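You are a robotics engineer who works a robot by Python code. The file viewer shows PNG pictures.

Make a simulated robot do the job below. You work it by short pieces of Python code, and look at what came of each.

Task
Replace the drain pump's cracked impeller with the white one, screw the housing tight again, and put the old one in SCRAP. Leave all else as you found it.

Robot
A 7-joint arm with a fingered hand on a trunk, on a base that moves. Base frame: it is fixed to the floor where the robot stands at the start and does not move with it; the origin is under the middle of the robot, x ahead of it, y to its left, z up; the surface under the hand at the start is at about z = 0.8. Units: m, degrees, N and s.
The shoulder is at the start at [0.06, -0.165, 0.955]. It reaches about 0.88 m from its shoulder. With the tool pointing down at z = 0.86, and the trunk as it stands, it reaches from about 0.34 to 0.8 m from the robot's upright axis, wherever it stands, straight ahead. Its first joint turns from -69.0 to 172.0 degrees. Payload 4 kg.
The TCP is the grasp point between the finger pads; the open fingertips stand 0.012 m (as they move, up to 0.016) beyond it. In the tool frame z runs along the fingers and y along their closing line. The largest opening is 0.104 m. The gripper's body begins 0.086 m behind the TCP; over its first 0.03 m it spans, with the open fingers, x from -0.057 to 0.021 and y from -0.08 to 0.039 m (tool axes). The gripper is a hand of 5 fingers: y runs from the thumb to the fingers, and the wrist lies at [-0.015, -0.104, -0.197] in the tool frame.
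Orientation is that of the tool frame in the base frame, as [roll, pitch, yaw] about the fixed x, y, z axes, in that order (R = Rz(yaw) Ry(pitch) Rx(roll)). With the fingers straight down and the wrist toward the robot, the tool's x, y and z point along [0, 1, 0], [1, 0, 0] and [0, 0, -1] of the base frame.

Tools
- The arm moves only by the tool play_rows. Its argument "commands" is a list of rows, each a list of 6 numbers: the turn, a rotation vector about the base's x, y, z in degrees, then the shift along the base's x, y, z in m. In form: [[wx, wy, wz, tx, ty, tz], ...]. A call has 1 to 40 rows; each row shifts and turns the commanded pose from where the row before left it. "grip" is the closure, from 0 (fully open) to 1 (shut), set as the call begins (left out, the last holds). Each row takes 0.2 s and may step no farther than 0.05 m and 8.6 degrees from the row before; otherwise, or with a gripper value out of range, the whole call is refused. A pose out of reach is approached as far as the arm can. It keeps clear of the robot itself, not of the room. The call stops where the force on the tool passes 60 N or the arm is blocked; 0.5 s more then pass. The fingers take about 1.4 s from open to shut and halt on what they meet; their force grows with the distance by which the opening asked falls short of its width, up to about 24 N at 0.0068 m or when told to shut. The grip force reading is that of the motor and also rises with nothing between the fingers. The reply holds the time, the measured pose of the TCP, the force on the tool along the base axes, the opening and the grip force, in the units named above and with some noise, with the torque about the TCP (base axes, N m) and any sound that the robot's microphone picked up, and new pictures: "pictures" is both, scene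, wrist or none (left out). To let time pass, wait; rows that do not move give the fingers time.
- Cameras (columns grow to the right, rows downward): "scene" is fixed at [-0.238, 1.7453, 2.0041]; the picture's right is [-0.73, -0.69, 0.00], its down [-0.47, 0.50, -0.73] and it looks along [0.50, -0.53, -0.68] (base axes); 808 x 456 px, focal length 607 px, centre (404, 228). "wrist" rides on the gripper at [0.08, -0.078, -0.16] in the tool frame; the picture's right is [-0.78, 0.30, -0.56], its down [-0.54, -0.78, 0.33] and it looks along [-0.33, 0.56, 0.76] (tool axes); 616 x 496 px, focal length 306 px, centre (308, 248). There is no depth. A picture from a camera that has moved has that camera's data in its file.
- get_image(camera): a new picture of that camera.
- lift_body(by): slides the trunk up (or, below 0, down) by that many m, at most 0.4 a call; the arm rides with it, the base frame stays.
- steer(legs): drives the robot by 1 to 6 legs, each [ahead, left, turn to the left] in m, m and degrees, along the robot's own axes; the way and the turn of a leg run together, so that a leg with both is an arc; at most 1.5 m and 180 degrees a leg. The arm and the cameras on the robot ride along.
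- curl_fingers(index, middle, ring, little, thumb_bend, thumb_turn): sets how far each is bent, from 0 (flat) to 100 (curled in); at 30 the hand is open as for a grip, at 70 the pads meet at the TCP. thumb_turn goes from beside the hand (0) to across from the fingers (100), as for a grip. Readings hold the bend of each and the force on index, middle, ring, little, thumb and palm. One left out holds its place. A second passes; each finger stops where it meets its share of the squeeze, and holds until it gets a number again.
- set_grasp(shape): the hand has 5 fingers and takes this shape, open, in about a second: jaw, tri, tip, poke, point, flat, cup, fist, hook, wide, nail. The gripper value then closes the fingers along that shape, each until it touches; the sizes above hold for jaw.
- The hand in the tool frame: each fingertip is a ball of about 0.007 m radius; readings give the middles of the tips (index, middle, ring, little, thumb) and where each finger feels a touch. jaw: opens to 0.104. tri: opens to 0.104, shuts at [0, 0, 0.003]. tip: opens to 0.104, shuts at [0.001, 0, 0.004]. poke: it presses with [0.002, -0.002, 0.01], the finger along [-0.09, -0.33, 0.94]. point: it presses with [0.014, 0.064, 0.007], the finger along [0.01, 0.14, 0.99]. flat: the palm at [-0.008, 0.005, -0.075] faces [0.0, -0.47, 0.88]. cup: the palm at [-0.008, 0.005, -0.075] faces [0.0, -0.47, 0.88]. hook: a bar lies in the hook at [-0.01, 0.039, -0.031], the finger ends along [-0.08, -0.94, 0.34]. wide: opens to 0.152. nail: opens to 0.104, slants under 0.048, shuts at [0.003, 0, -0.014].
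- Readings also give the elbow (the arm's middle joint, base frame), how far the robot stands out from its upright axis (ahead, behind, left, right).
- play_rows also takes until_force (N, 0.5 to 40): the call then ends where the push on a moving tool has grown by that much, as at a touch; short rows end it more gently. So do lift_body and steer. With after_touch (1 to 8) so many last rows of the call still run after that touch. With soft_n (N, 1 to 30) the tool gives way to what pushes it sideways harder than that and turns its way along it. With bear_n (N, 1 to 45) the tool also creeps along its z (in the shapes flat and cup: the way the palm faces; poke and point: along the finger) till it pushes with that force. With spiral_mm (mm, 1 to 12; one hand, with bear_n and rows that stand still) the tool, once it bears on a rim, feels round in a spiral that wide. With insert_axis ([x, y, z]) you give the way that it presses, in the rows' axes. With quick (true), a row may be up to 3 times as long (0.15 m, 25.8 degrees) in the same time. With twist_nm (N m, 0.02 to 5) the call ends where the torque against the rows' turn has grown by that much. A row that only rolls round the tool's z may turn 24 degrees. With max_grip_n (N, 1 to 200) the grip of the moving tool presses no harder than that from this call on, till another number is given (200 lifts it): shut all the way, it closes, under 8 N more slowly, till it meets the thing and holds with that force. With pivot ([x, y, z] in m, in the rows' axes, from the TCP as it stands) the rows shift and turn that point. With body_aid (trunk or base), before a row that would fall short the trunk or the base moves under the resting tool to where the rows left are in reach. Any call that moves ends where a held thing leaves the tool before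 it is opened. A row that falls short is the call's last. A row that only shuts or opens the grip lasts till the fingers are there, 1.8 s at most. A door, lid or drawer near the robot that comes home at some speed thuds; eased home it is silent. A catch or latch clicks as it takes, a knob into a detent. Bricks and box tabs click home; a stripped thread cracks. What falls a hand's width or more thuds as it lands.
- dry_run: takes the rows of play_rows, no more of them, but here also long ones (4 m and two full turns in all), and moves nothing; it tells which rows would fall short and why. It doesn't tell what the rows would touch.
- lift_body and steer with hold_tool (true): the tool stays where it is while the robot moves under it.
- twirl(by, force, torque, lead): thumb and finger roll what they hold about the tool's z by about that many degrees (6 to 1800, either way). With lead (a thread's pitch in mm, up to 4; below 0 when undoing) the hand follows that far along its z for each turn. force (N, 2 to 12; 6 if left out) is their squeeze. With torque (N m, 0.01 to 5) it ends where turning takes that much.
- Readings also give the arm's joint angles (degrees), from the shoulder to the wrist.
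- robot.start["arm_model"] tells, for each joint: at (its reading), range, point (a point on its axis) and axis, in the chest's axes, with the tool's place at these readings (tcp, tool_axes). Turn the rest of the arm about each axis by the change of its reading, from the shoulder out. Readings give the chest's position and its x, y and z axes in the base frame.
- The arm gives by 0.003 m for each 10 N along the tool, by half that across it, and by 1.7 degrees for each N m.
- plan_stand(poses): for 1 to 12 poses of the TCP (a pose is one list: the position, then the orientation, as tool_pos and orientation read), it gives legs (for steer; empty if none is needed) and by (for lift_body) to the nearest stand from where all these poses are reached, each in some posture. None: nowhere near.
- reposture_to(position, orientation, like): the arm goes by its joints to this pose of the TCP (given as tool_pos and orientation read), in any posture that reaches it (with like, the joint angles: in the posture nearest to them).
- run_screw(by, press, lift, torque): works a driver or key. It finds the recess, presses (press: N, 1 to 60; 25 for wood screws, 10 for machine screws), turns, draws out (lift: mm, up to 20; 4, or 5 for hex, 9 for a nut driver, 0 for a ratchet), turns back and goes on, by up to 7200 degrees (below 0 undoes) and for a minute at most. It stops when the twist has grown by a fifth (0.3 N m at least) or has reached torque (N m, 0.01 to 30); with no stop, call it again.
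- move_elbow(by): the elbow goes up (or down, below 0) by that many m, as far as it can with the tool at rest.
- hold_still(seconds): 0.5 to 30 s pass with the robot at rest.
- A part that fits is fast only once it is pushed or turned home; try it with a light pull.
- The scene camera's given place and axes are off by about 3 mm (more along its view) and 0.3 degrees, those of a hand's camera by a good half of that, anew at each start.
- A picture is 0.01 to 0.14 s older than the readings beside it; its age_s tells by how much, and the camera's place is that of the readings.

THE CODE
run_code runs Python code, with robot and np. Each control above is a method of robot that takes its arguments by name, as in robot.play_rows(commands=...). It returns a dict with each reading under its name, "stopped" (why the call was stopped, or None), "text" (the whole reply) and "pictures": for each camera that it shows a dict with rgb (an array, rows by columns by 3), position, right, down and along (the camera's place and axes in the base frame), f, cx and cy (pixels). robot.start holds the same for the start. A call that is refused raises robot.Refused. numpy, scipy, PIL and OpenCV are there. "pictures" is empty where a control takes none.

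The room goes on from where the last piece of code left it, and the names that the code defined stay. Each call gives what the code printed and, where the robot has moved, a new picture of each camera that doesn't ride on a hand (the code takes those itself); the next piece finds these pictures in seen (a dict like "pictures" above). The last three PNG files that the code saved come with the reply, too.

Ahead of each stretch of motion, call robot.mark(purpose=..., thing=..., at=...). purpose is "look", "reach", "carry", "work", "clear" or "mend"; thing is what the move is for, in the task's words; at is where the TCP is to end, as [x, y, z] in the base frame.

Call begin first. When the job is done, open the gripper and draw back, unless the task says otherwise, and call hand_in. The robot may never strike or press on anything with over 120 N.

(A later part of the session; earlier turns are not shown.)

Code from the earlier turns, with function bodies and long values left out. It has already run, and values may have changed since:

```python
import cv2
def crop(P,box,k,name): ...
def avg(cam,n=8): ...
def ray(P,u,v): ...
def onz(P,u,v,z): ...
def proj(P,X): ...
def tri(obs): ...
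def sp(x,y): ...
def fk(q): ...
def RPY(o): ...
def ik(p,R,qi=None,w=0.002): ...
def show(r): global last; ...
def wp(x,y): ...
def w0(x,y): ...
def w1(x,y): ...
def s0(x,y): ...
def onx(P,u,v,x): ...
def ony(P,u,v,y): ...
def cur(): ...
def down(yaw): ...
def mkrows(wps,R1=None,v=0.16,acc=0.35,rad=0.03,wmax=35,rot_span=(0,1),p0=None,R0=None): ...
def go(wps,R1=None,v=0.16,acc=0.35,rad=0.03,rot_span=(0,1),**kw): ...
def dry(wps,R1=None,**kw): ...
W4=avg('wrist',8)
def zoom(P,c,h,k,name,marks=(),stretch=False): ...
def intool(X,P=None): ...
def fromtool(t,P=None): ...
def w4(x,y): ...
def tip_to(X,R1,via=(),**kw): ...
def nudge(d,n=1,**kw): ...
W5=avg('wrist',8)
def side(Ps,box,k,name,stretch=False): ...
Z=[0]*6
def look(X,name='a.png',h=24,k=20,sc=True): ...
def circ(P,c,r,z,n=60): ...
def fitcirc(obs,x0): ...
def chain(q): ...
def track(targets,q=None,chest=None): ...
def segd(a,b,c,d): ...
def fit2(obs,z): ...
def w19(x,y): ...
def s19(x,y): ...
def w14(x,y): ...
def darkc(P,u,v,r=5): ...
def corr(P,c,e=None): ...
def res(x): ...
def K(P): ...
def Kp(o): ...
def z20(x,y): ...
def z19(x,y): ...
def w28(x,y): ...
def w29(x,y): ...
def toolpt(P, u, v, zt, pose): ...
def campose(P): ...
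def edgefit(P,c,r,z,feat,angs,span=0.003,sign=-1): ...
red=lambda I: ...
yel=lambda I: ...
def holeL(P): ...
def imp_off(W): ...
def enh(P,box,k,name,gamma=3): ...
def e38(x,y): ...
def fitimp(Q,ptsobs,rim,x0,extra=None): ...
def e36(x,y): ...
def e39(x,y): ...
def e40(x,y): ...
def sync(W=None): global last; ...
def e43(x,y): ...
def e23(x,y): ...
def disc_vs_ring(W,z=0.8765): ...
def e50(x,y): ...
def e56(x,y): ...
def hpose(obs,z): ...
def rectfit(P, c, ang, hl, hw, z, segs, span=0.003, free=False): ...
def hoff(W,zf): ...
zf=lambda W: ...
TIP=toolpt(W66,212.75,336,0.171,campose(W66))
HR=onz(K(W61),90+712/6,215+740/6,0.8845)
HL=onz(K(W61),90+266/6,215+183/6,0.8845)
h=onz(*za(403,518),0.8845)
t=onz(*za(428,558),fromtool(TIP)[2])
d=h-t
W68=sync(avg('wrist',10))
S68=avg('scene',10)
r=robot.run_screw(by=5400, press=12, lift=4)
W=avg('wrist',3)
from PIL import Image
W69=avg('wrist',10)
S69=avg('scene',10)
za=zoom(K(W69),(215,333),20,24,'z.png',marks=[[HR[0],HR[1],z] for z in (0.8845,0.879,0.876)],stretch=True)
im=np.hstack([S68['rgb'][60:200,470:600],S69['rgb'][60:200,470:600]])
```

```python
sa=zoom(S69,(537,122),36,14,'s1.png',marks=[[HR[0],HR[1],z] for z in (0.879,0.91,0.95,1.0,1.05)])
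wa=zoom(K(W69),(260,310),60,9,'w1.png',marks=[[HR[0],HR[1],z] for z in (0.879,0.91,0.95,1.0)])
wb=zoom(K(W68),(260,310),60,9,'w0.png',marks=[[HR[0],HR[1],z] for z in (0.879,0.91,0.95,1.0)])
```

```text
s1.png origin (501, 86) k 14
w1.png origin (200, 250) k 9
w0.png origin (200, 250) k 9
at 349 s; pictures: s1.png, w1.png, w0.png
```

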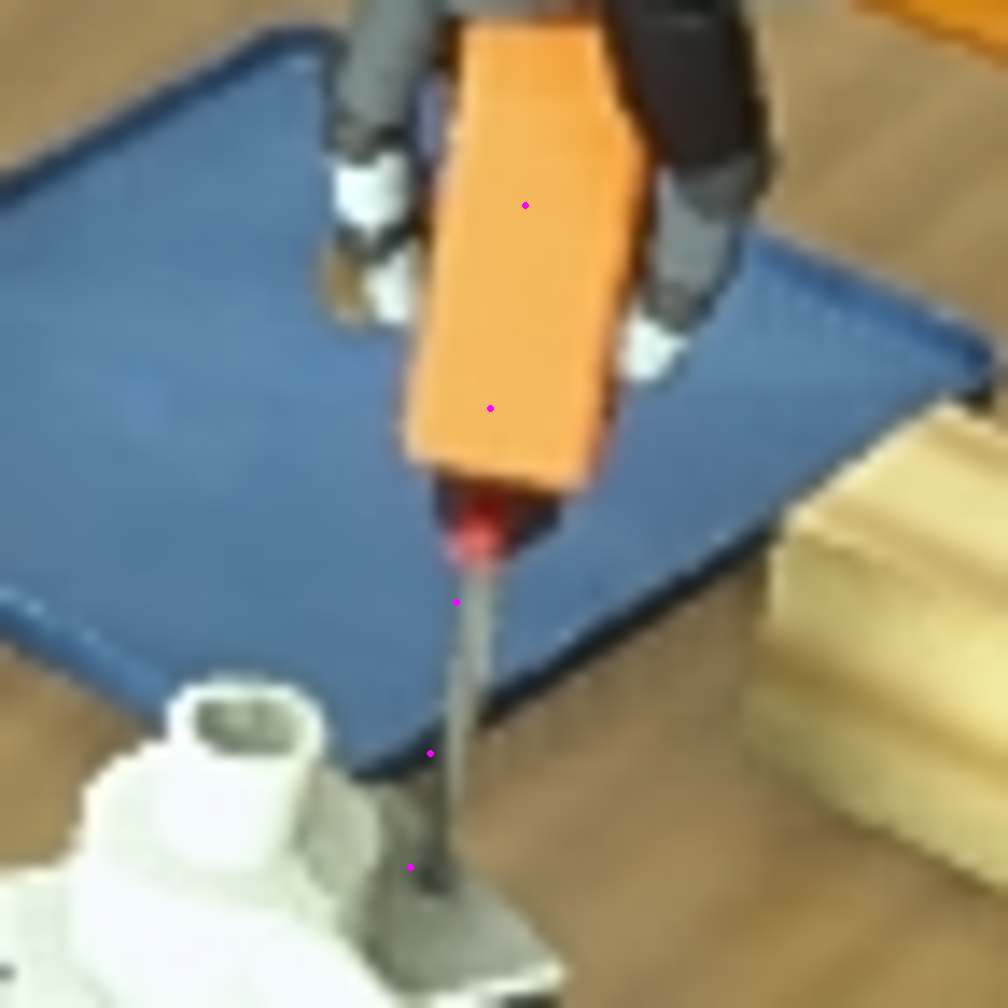

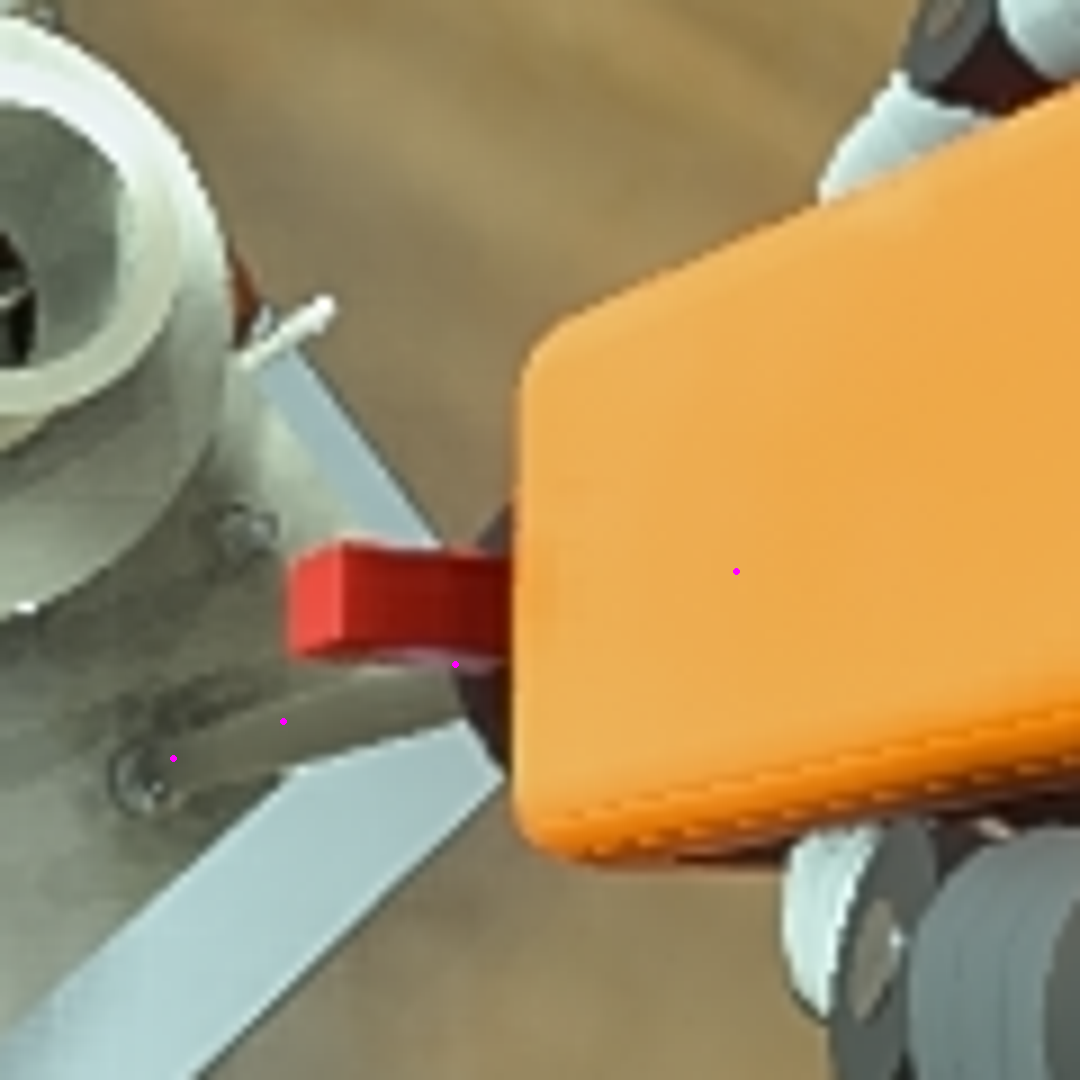

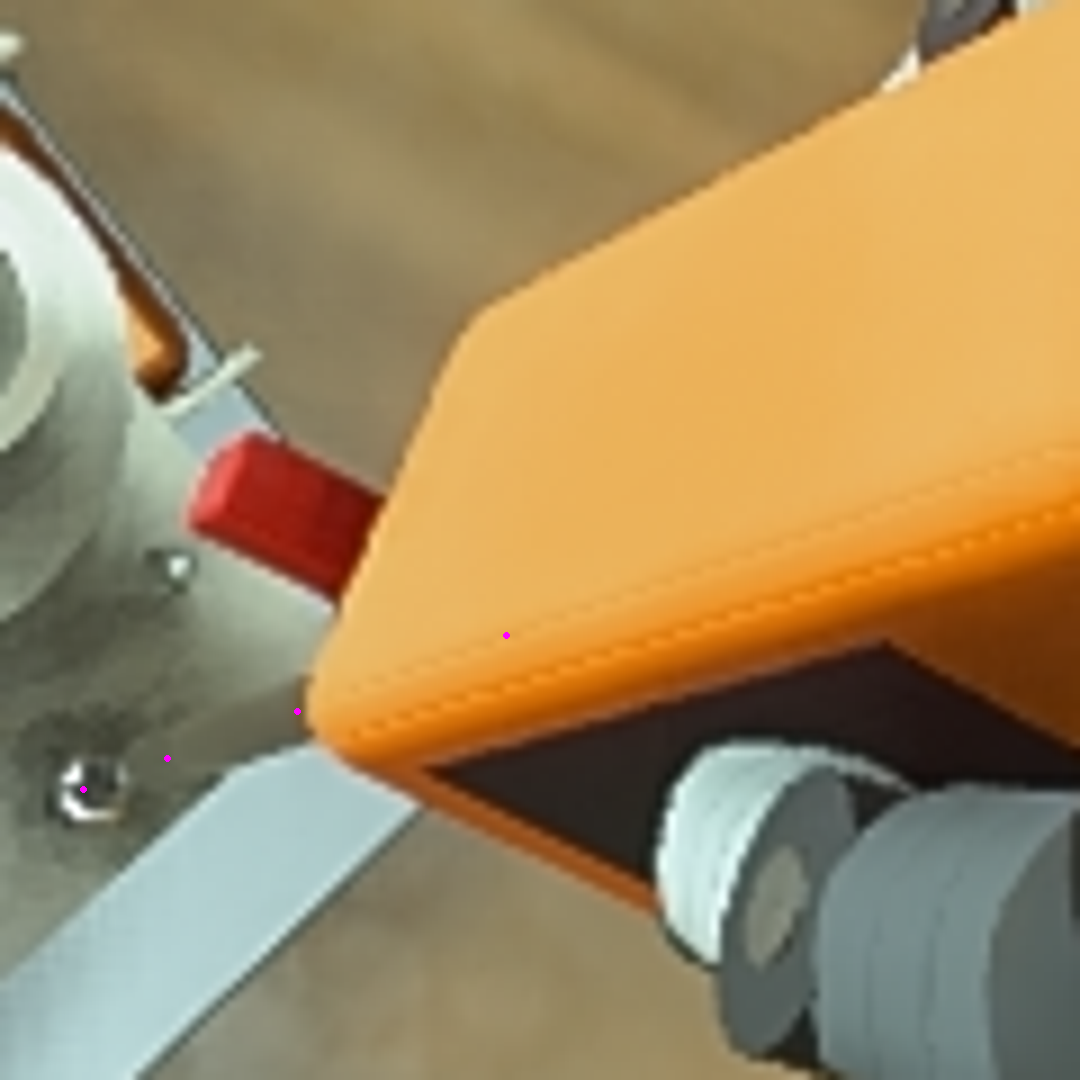

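```python
L=[robot.get_image(camera='wrist') for i in range(12)]
print(L[0].keys())
if 'torque' in L[0]:
    print(np.mean([l['torque'] for l in L],0),np.std([l['torque'] for l in L],0))
    print(np.mean([l['contact_force'] for l in L],0),np.std([l['contact_force'] for l in L],0))
print(L[-1]['text'])
# seated screw at the start, loose, and now, each warped to the flange plane
def warp(P,c,z,h=0.035,k=14000):
    n=int(2*h*k); g=(np.arange(n)+.5)/k-h
    XX,YY=np.meshgrid(c[0]+g,c[1]-g); X=np.stack([XX,YY,np.full_like(XX,z)],-1)
    uv=proj(P,X)-0.5
    return cv2.remap(P['rgb'],uv[...,0].astype('f4'),uv[...,1].astype('f4'),cv2.INTER_CUBIC)
ims=[warp(K(P),(0.556,0.335),0.876,0.035,9000) for P in (W5,W68,W69)]
for P in (W4,W5,W68,W69): print(K(P)['position'])
Image.fromarray(np.hstack(ims)).save('cmp.png')
```

```text
dict_keys(['stopped', 'text', 'taken', 'pictures'])
taken
[0.4736 0.4077 1.2293]
[0.4708 0.4055 1.2124]
[0.4769 0.4062 1.2252]
[0.4716 0.4137 1.1862]
at 349 s; pictures: cmp.png
```

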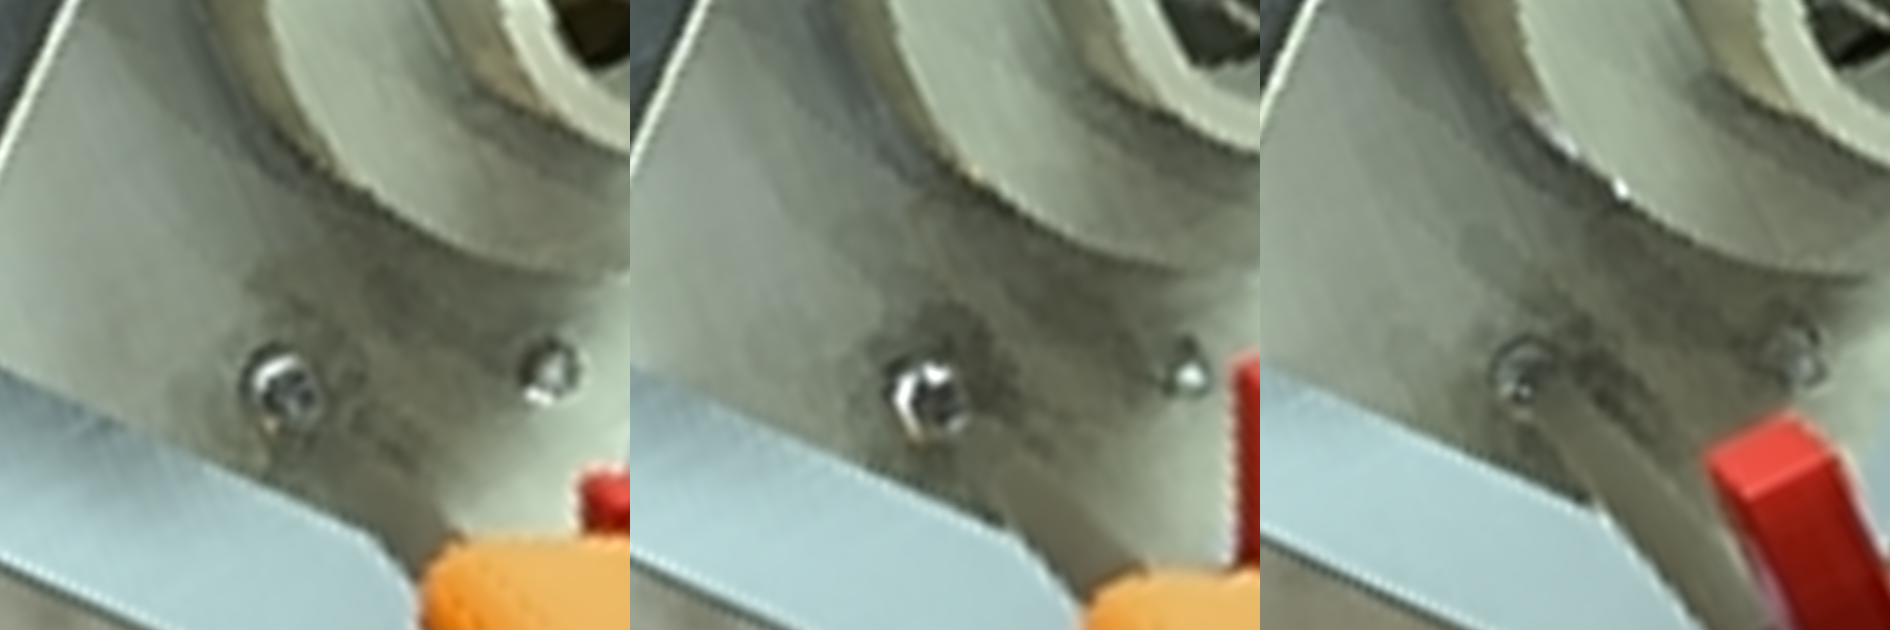

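```python
r=show(robot.hold_still(seconds=0.5))
print(r['text'])
```

```text
time_s: 349.5 | stopped: None | tool_pos: [0.5547, 0.3244, 1.0276] | orientation: [179.2, 1.5, 90.0] | contact_force: [0.6, -0.4, -3.7] | torque: [-0.1, 0.01, 0.15] | grip_width: 0.0328 | grasp_force: 24.4 | finger forces: [12.4, 10.5, 3.2, 0.1, 26.4, 1.9] | joint angles: [112.0, 31.9, -89.9, 112.7, -105.9, 88.8, -99.9]
  >> mean force: [0.12, -0.45, -3.44]
  >> touch: [[0.0045, 0.019, 0.0044], [-0.0125, 0.0263, 0.0046], [-0.0232, 0.0157, -0.0012], -, [-0.0081, -0.0221, 0.0024]]
time_s: 349.5
tool_pos: [0.5547, 0.3244, 1.0276]
orientation: [179.2, 1.5, 90.0]
contact_force: [0.6, -0.4, -3.7]
mean force: [0.12, -0.45, -3.44]
torque: [-0.1, 0.01, 0.15]
grip_width: 0.0328
grasp_force: 24.4
shape: jaw
bend: [59.0, 52.0, 64.0, 46.0, 58.0, 100.0]
finger forces: [12.4, 10.5, 3.2, 0.1, 26.4, 1.9]
fingertips: [[0.0072, 0.0227, 0.0041], [-0.0102, 0.0295, 0.0056], [-0.0281, 0.0151, -0.0014], [-0.043, 0.0405, -0.0113], [-0.0099, -0.0257, 0.0024]]
touch: [[0.0045, 0.019, 0.0044], [-0.0125, 0.0263, 0.0046], [-0.0232, 0.0157, -0.0012], -, [-0.0081, -0.0221, 0.0024]]
joint angles: [112.0, 31.9, -89.9, 112.7, -105.9, 88.8, -99.9]
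elbow: [0.3791, 0.006, 1.2001]
trunk travel left (down, up): [-0.582, 0.328]
robot x, y, heading: [0.0418, 0.3342, -0.1]
stands out: [0.577, 0.24, 0.24, 0.391]
chest position: [0.0434, 0.3312, 1.087]
chest axes: [[1.0, 0.0, -0.003], [0.0, 1.0, 0.002], [0.003, -0.0019, 1.0]]
at 350 s; pictures: scene
```

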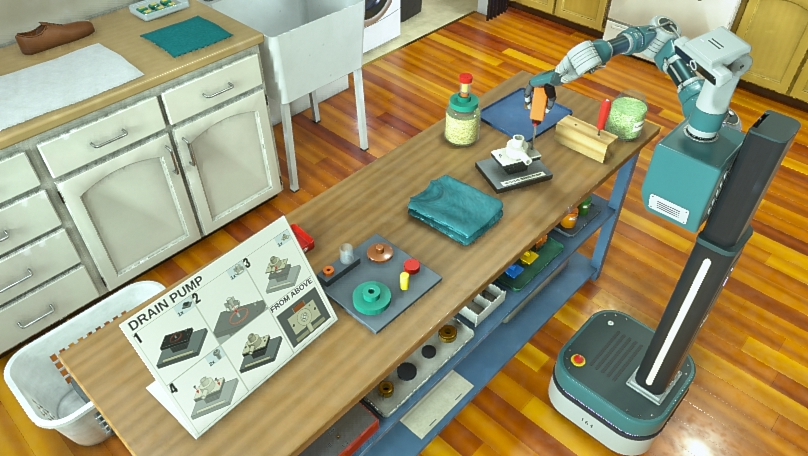

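```python
pose=campose(W69)
hd=onz(K(W69),215.8,336.3,0.879); print('head',hd)
TIP=intool([hd[0],hd[1],0.876],pose); print('TIP',TIP)
sync(W69)
p,R=cur()
tipnow=fromtool(TIP)
Xl=np.array([HL[0],HL[1],0.897])
robot.mark(purpose='reach',thing='left housing screw',at=list(Xl-R.apply(TIP)))
wp=[tipnow+[0,0,0.085],[HL[0],HL[1],0.961],Xl]
rows=mkrows([np.array(w)-R.apply(TIP) for w in wp],R,0.10,0.2,0.02)
print(len(rows),np.round(rows[:4],4))
r=show(robot.play_rows(commands=rows+[Z]))
W70=avg('wrist',10); S70=avg('scene',10)
print(campose(W70)[0], fromtool(TIP,campose(W70)))
za=zoom(K(W70),(217,335),20,24,'z.png',marks=[HL,fromtool(TIP,campose(W70))],stretch=True)
Image.fromarray(W70['rgb']).resize((1232,992),Image.BICUBIC).save('w.png')
sa=zoom(S70,proj(S70,[HL[0],HL[1],0.92]),30,16,'s1.png',marks=[HL,fromtool(TIP,campose(W70))])
```

```text
head [0.55   0.3295 0.879 ]
TIP [ 0.007  -0.0054  0.1515]
15 [[0.     0.     0.     0.     0.     0.0039]
 [0.     0.     0.     0.     0.     0.0118]
 [0.     0.     0.     0.     0.     0.0187]
 [0.     0.     0.     0.     0.     0.0196]]
time_s: 353.0 | stopped: None | tool_pos: [0.6018, 0.4254, 1.0495] | orientation: [178.9, 1.5, 89.5] | contact_force: [-0.6, -0.2, -2.3] | torque: [0.03, 0.03, -0.01] | grip_width: 0.0324 | grasp_force: 23.9 | finger forces: [11.5, 9.7, 4.4, 0.0, 23.2, 1.3] | joint angles: [112.4, 13.3, -90.1, 91.4, -105.9, 88.2, -101.9]
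  >> touch: [[0.0046, 0.0175, 0.004], [-0.012, 0.025, 0.0053], [-0.023, 0.0142, -0.0005], -, [-0.0083, -0.0216, 0.0014]]
  >> joints allow a turn about the tool's z of: [90.0, -50.0]
[0.6009 0.4254 1.0489] [0.5984 0.4286 0.8973]
z.png origin (197, 315) k 24
s1.png origin (470, 115) k 16
at 353 s; pictures: scene, z.png, w.png, s1.png
```

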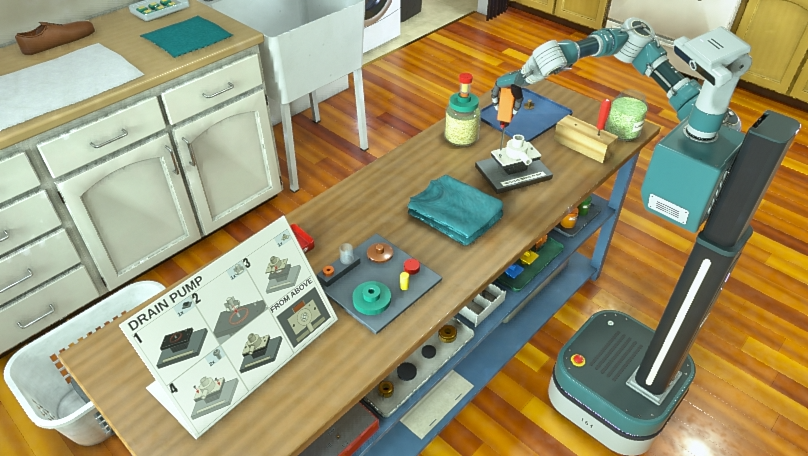

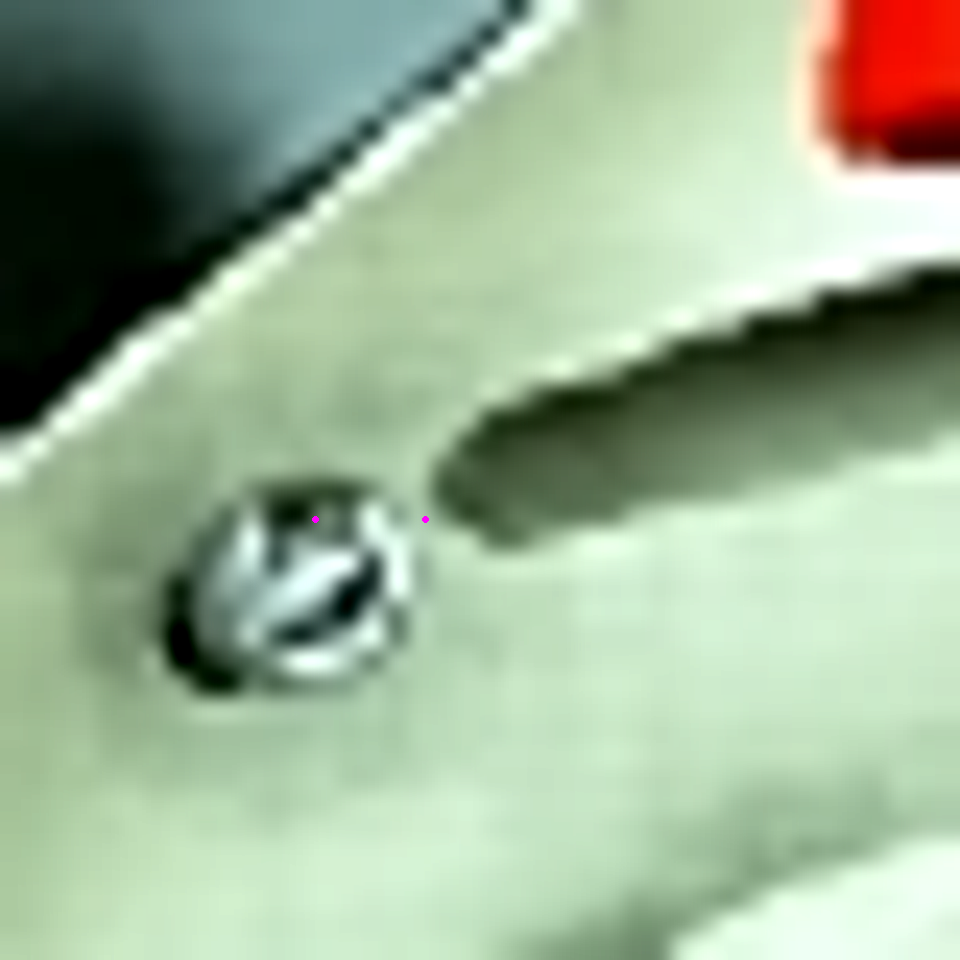

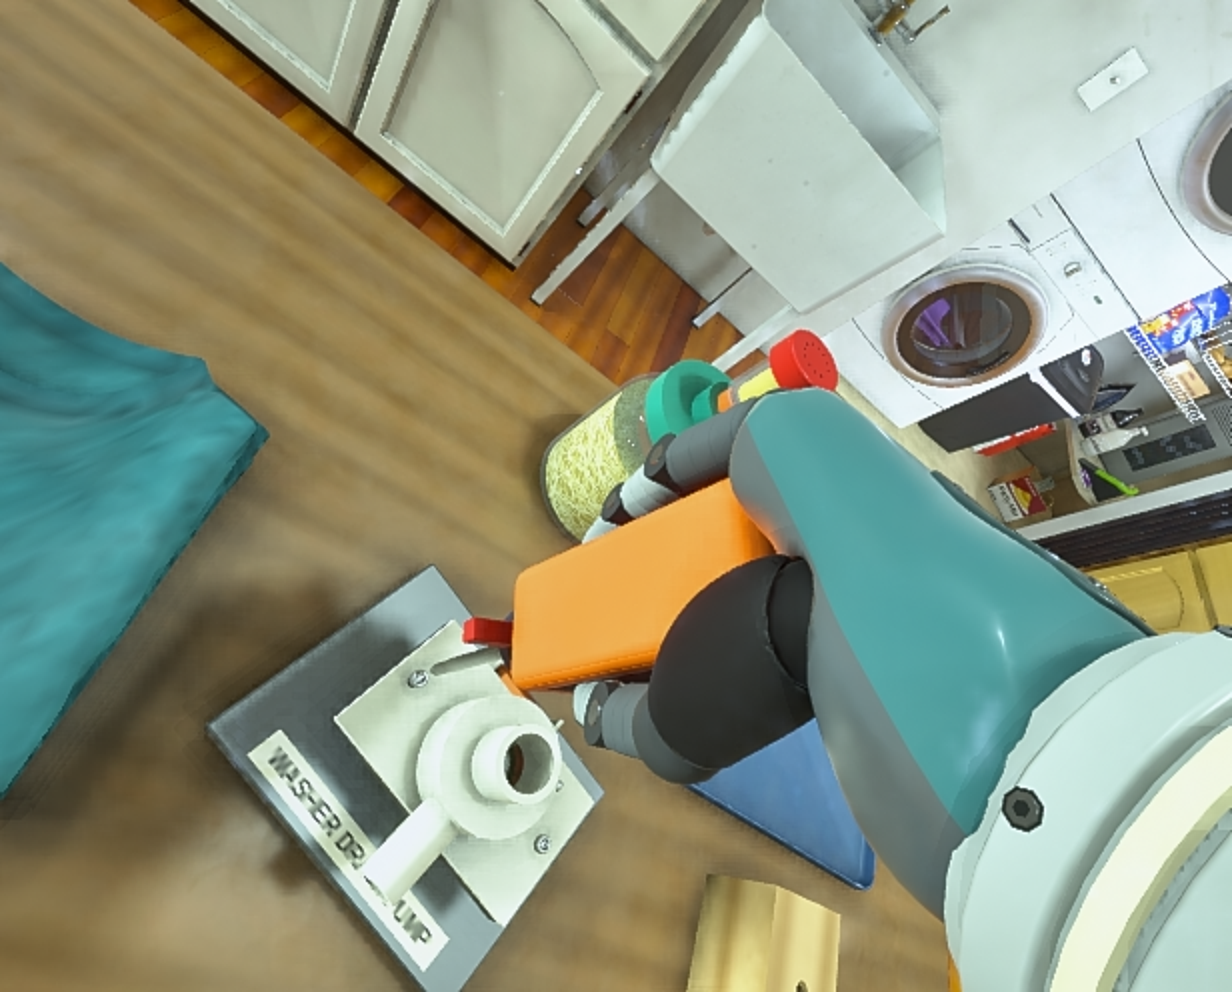

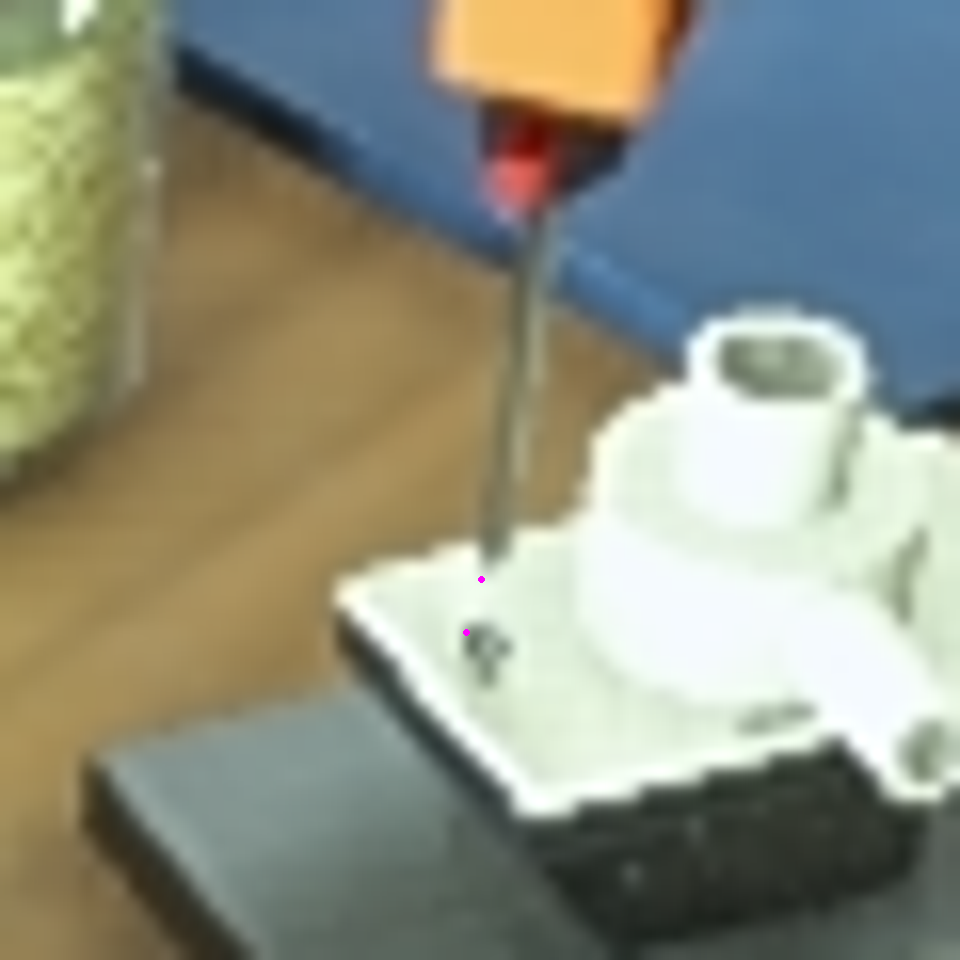

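```python
Xh,e1=tri([za(315,580),sa(487,643)]); Xt,e2=tri([za(452,492),sa(491,570)])
print(Xh,e1,Xt,e2,Xt-Xh)
for dz in (0.012,0.015,0.018,0.021):
    print(dz, onz(*za(452,492),0.8845+dz)-onz(*za(315,580),0.8845), onz(*sa(491,570),0.8845+dz)-onz(*sa(487,643),0.8845))
print('head',onz(*za(315,580),0.8845))
zr=zoom(K(W70),(271,421),14,30,'zr.png')
print(onz(K(W70),271.5,422,0.879))
```

```text
[0.5972 0.4273 0.8823] [array([-0. ,  0.9]), array([-0.3, -0. ])] [0.5982 0.4282 0.8997] [array([-0. ,  1.2]), array([-0.4, -0.1])] [0.001  0.0009 0.0174]
0.012 [ 0.0026 -0.0004  0.012 ] [ 0.0048 -0.0056  0.012 ]
0.015 [0.0018 0.0004 0.015 ] [ 0.0025 -0.002   0.015 ]
0.018 [0.0011 0.0012 0.018 ] [0.0003 0.0016 0.018 ]
0.021 [0.0003 0.0021 0.021 ] [-0.002   0.0052  0.021 ]
head [0.5974 0.4283 0.8845]
zr.png origin (257, 407) k 30
[0.5504 0.3266 0.879 ]
at 353 s; pictures: zr.png
```

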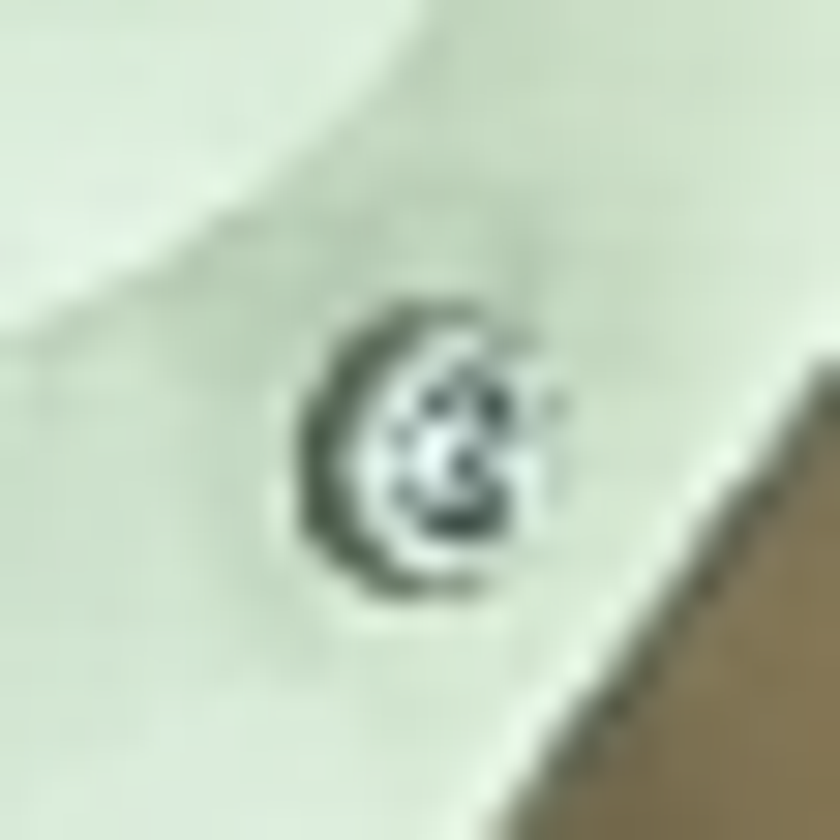

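```python
TIP=toolpt(W70,*za(452,492)[1:],0.149,campose(W70)); print(TIP)
r=nudge([-0.0011,-0.001,-0.010],3)
W71=avg('wrist',10); S71=avg('scene',10)
print(campose(W71)[0], fromtool(TIP,campose(W71)))
za=zoom(K(W71),(217,335),20,24,'z.png',marks=[[0.5974,0.4283,0.8845],fromtool(TIP,campose(W71))],stretch=True)
sa=zoom(S71,proj(S71,[HL[0],HL[1],0.90]),20,24,'s1.png')
```

```text
[ 0.0072 -0.0046  0.149 ]
time_s: 353.8 | stopped: None | tool_pos: [0.6019, 0.4253, 1.0395] | orientation: [179.0, 1.5, 89.4] | contact_force: [0.5, 0.2, -2.7] | torque: [0.03, 0.02, 0.0] | grip_width: 0.0324 | grasp_force: 24.0 | finger forces: [11.5, 9.7, 4.4, 0.0, 23.1, 1.3] | joint angles: [111.6, 13.7, -90.6, 92.5, -106.6, 87.8, -101.1]
  >> touch: [[0.0049, 0.0178, 0.0034], [-0.0119, 0.0239, 0.0045], [-0.0233, 0.0144, -0.0006], -, [-0.0085, -0.0219, 0.0019]]
  >> joints allow a turn about the tool's z of: [90.0, -50.0]
[0.6026 0.425  1.0395] [0.6008 0.4284 0.8903]
z.png origin (197, 315) k 24
s1.png origin (480, 130) k 24
at 354 s; pictures: scene, z.png, s1.png
```

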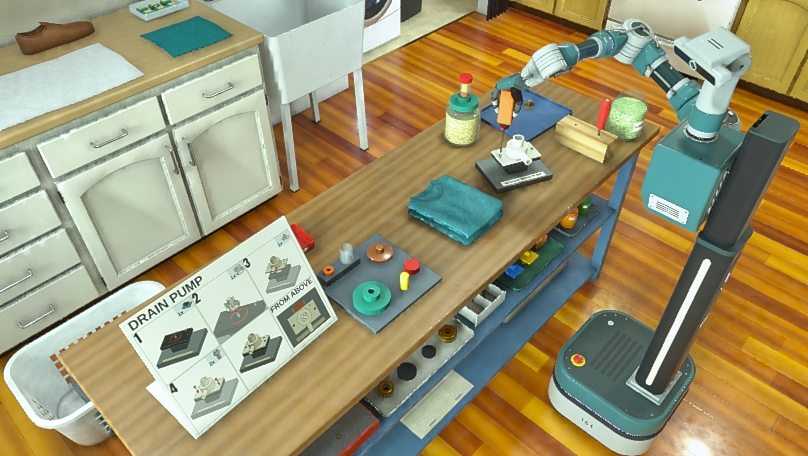

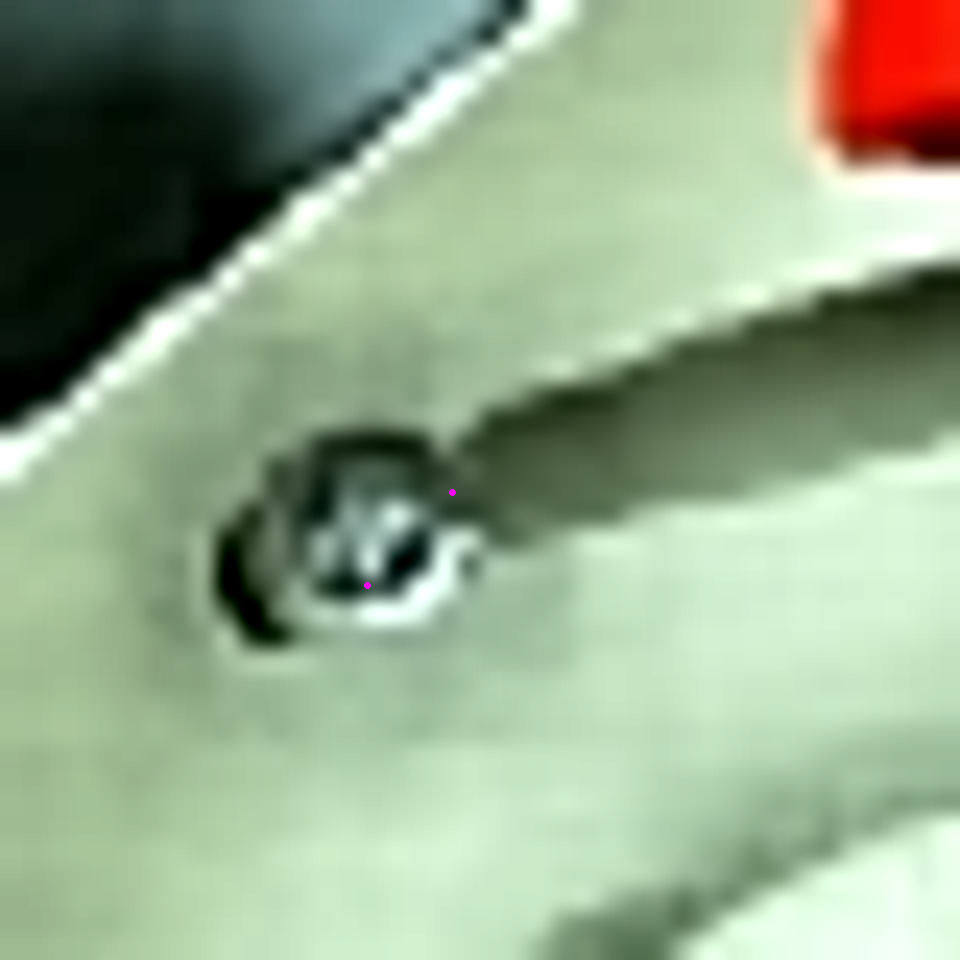

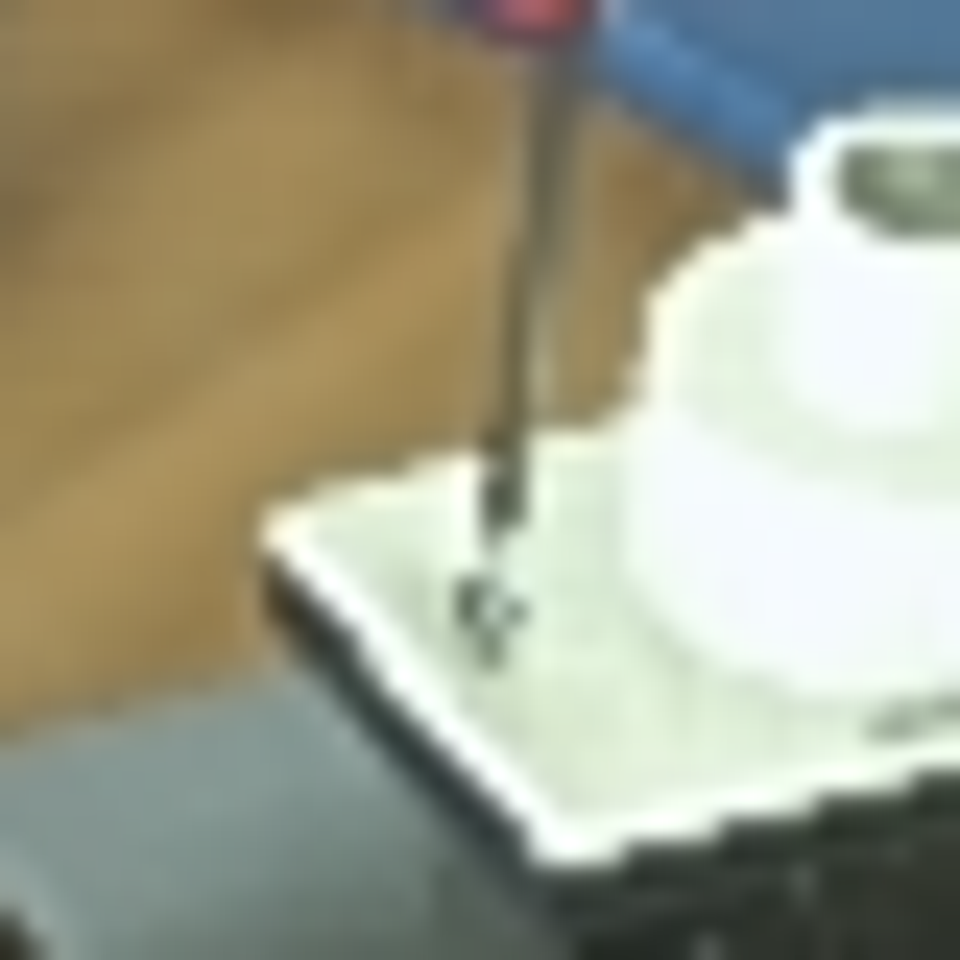

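```python
Xh,e1=tri([za(372,527),sa(490,603)]); Xt,e2=tri([za(452,492),sa(497,545)])
print(Xh,e1,Xt,e2,Xt-Xh)
for dz in (0.006,0.008,0.010):
    print(dz, onz(*za(452,492),0.8845+dz)-onz(*za(372,527),0.8845), onz(*sa(497,545),0.8845+dz)-onz(*sa(490,603),0.8845))
```

```text
[0.5983 0.4278 0.8826] [array([-0. ,  2.1]), array([-0.6, -0.1])] [0.5985 0.4278 0.8917] [array([-0. ,  2.2]), array([-0.7, -0.1])] [0.0002 0.     0.0092]
0.006 [ 0.0011 -0.0008  0.006 ] [ 0.0025 -0.0037  0.006 ]
0.008 [ 0.0006 -0.0002  0.008 ] [ 0.001  -0.0013  0.008 ]
0.01 [0.0001 0.0003 0.01  ] [-0.0005  0.001   0.01  ]
at 354 s; pictures: none, as the robot has not moved
```

```python
robot.mark(purpose='work',thing='left housing screw',at=[0.602,0.425,1.026])
r=show(robot.run_screw(by=5400, press=12, lift=4))
print(r['text'])
W72=avg('wrist',10); S72=avg('scene',10)
print(campose(W72)[0], fromtool(TIP,campose(W72)))
za=zoom(K(W72),(217,335),20,24,'z.png',marks=[[0.5984,0.4283,z] for z in (0.8845,0.879)],stretch=True)
Image.fromarray(W72['rgb']).resize((1232,992),Image.BICUBIC).save('w.png')
sa=zoom(S72,proj(S72,[HL[0],HL[1],0.95]),40,12,'s1.png')
```

```text
time_s: 417.8 | stopped: it turns freely and follows no thread | tool_pos: [0.5988, 0.434, 1.0286] | orientation: [178.0, 4.7, 88.6] | contact_force: [0.0, 0.2, -3.6] | torque: [0.02, 0.0, 0.0] | grip_width: 0.0336 | grasp_force: 23.9 | finger forces: [12.6, 8.3, 3.0, 0.0, 23.7, 2.2] | joint angles: [111.9, 10.6, -92.5, 91.8, -107.8, 89.4, -99.5]
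  >> touch: [[0.0055, 0.019, 0.0044], [-0.0127, 0.0244, 0.0046], [-0.0223, 0.0148, -0.0008], -, [-0.0018, -0.0206, 0.0016]]
  >> turned: 0.0
time_s: 417.8
tool_pos: [0.5988, 0.434, 1.0286]
orientation: [178.0, 4.7, 88.6]
contact_force: [0.0, 0.2, -3.6]
torque: [0.02, 0.0, 0.0]
grip_width: 0.0336
grasp_force: 23.9
shape: jaw
bend: [57.0, 53.0, 63.0, 46.0, 58.0, 100.0]
finger forces: [12.6, 8.3, 3.0, 0.0, 23.7, 2.2]
fingertips: [[0.0061, 0.0238, 0.0041], [-0.0108, 0.0283, 0.0052], [-0.0269, 0.0178, 0.0004], [-0.043, 0.0405, -0.0113], [-0.0032, -0.0257, 0.0017]]
touch: [[0.0055, 0.019, 0.0044], [-0.0127, 0.0244, 0.0046], [-0.0223, 0.0148, -0.0008], -, [-0.0018, -0.0206, 0.0016]]
joint angles: [111.9, 10.6, -92.5, 91.8, -107.8, 89.4, -99.5]
elbow: [0.4143, 0.1259, 1.2134]
trunk travel left (down, up): [-0.582, 0.328]
robot x, y, heading: [0.0418, 0.3342, -0.1]
stands out: [0.62, 0.24, 0.24, 0.266]
chest position: [0.0429, 0.3327, 1.0867]
chest axes: [[1.0, 0.0, -0.0033], [0.0, 1.0, 0.0008], [0.0033, -0.0008, 1.0]]
turned: 0.0
stopped: it turns freely and follows no thread
[0.5984 0.4346 1.0292] [0.5989 0.43   0.88  ]
z.png origin (197, 315) k 24
s1.png origin (461, 97) k 12
at 418 s; pictures: scene, z.png, w.png, s1.png
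```

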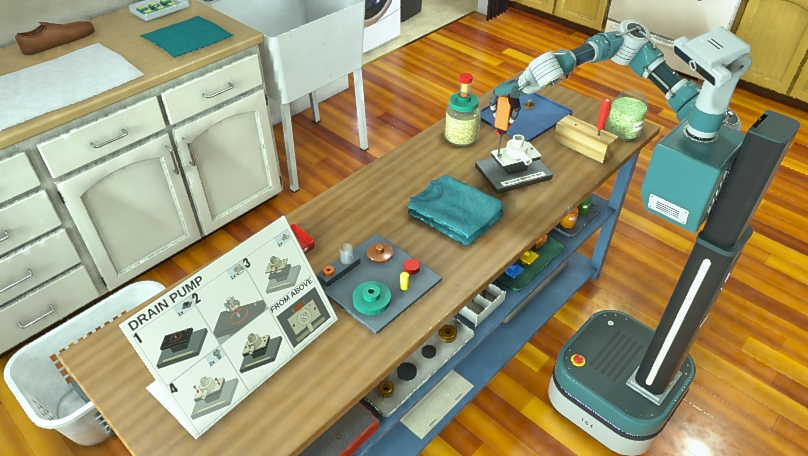

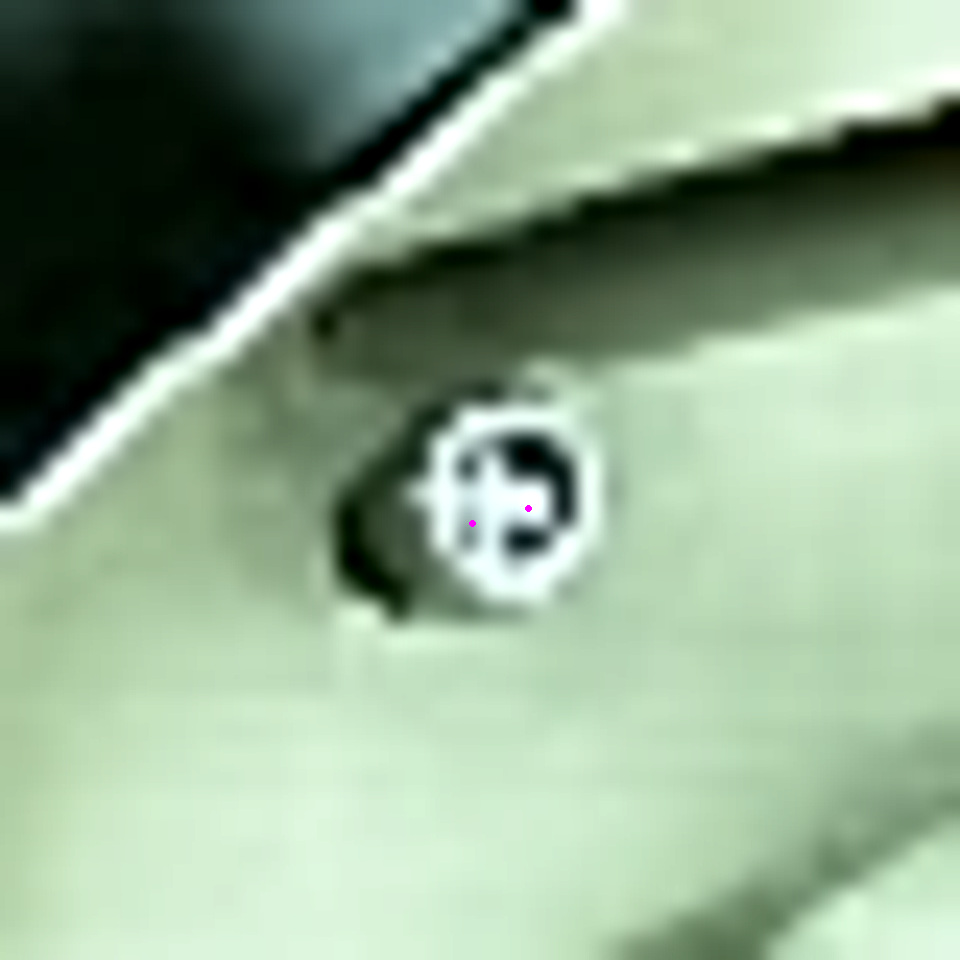

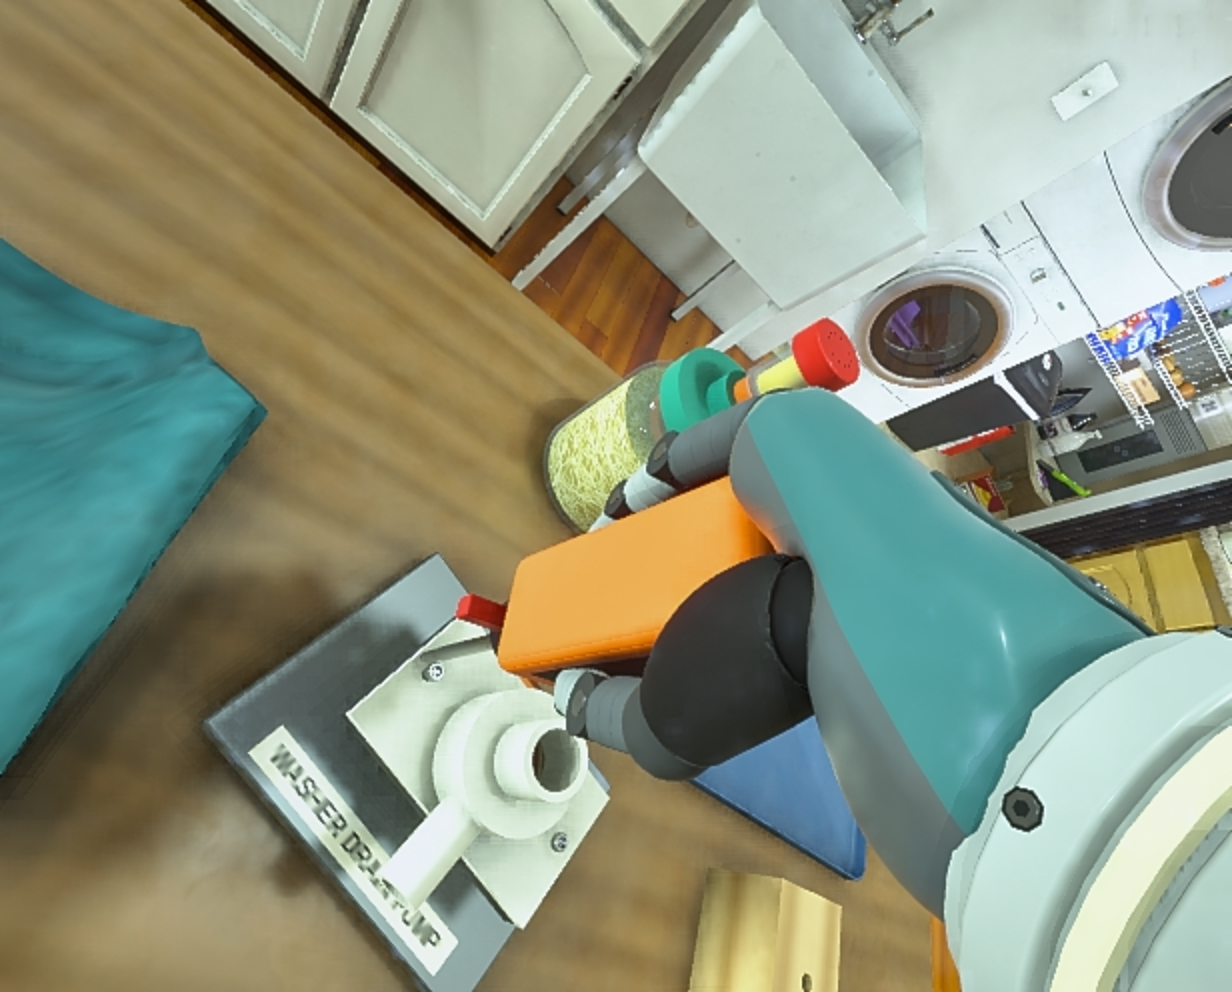

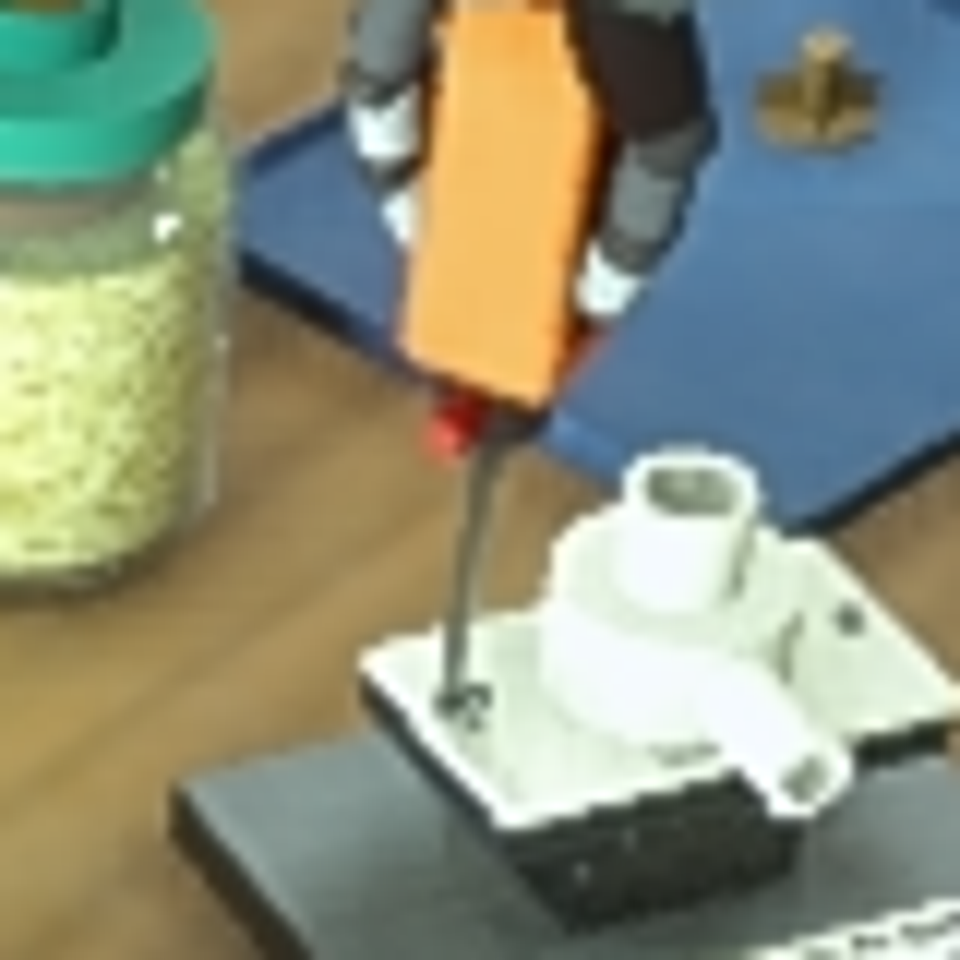

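```python
def plane(a,b):
    n=np.cross(ray(*a),ray(*b)); return n/np.linalg.norm(n)
wa=zoom(K(W72),(240,320),40,13,'w1.png',stretch=True)
n1=plane(za(400,318),za(960,203)); n2=plane(sa(487,455),sa(450,700))
d=np.cross(n1,n2); d/=np.linalg.norm(d); d*=-np.sign(d[2]); pose=campose(W72)
print('axis world',d,np.degrees(np.arccos(-d[2])),'tool',pose[1].inv().apply(d))
Xt,e=tri([za(330,330),sa(449,703)]); print(Xt,e,intool(Xt,pose))
print('head',tri([za(515,497),sa(474,700)]))
for zt in (0.149,0.152): print(toolpt(W72,*za(330,330)[1:],zt,pose))
```

```text
w1.png origin (200, 280) k 13
axis world [-0.1766  0.3123 -0.9334] 21.02429696395162 tool [ 0.3805 -0.2151  0.8994]
[0.5985 0.4389 0.8867] [array([-0.1,  2.4]), array([-0.7, -0.2])] [ 0.0154 -0.0049  0.1416]
head (array([0.5979, 0.4272, 0.8815]), [array([0. , 1.8]), array([-0.6, -0.1])])
[ 0.0148 -0.001   0.149 ]
[ 0.0141 -0.0002  0.152 ]
at 418 s; pictures: w1.png
```

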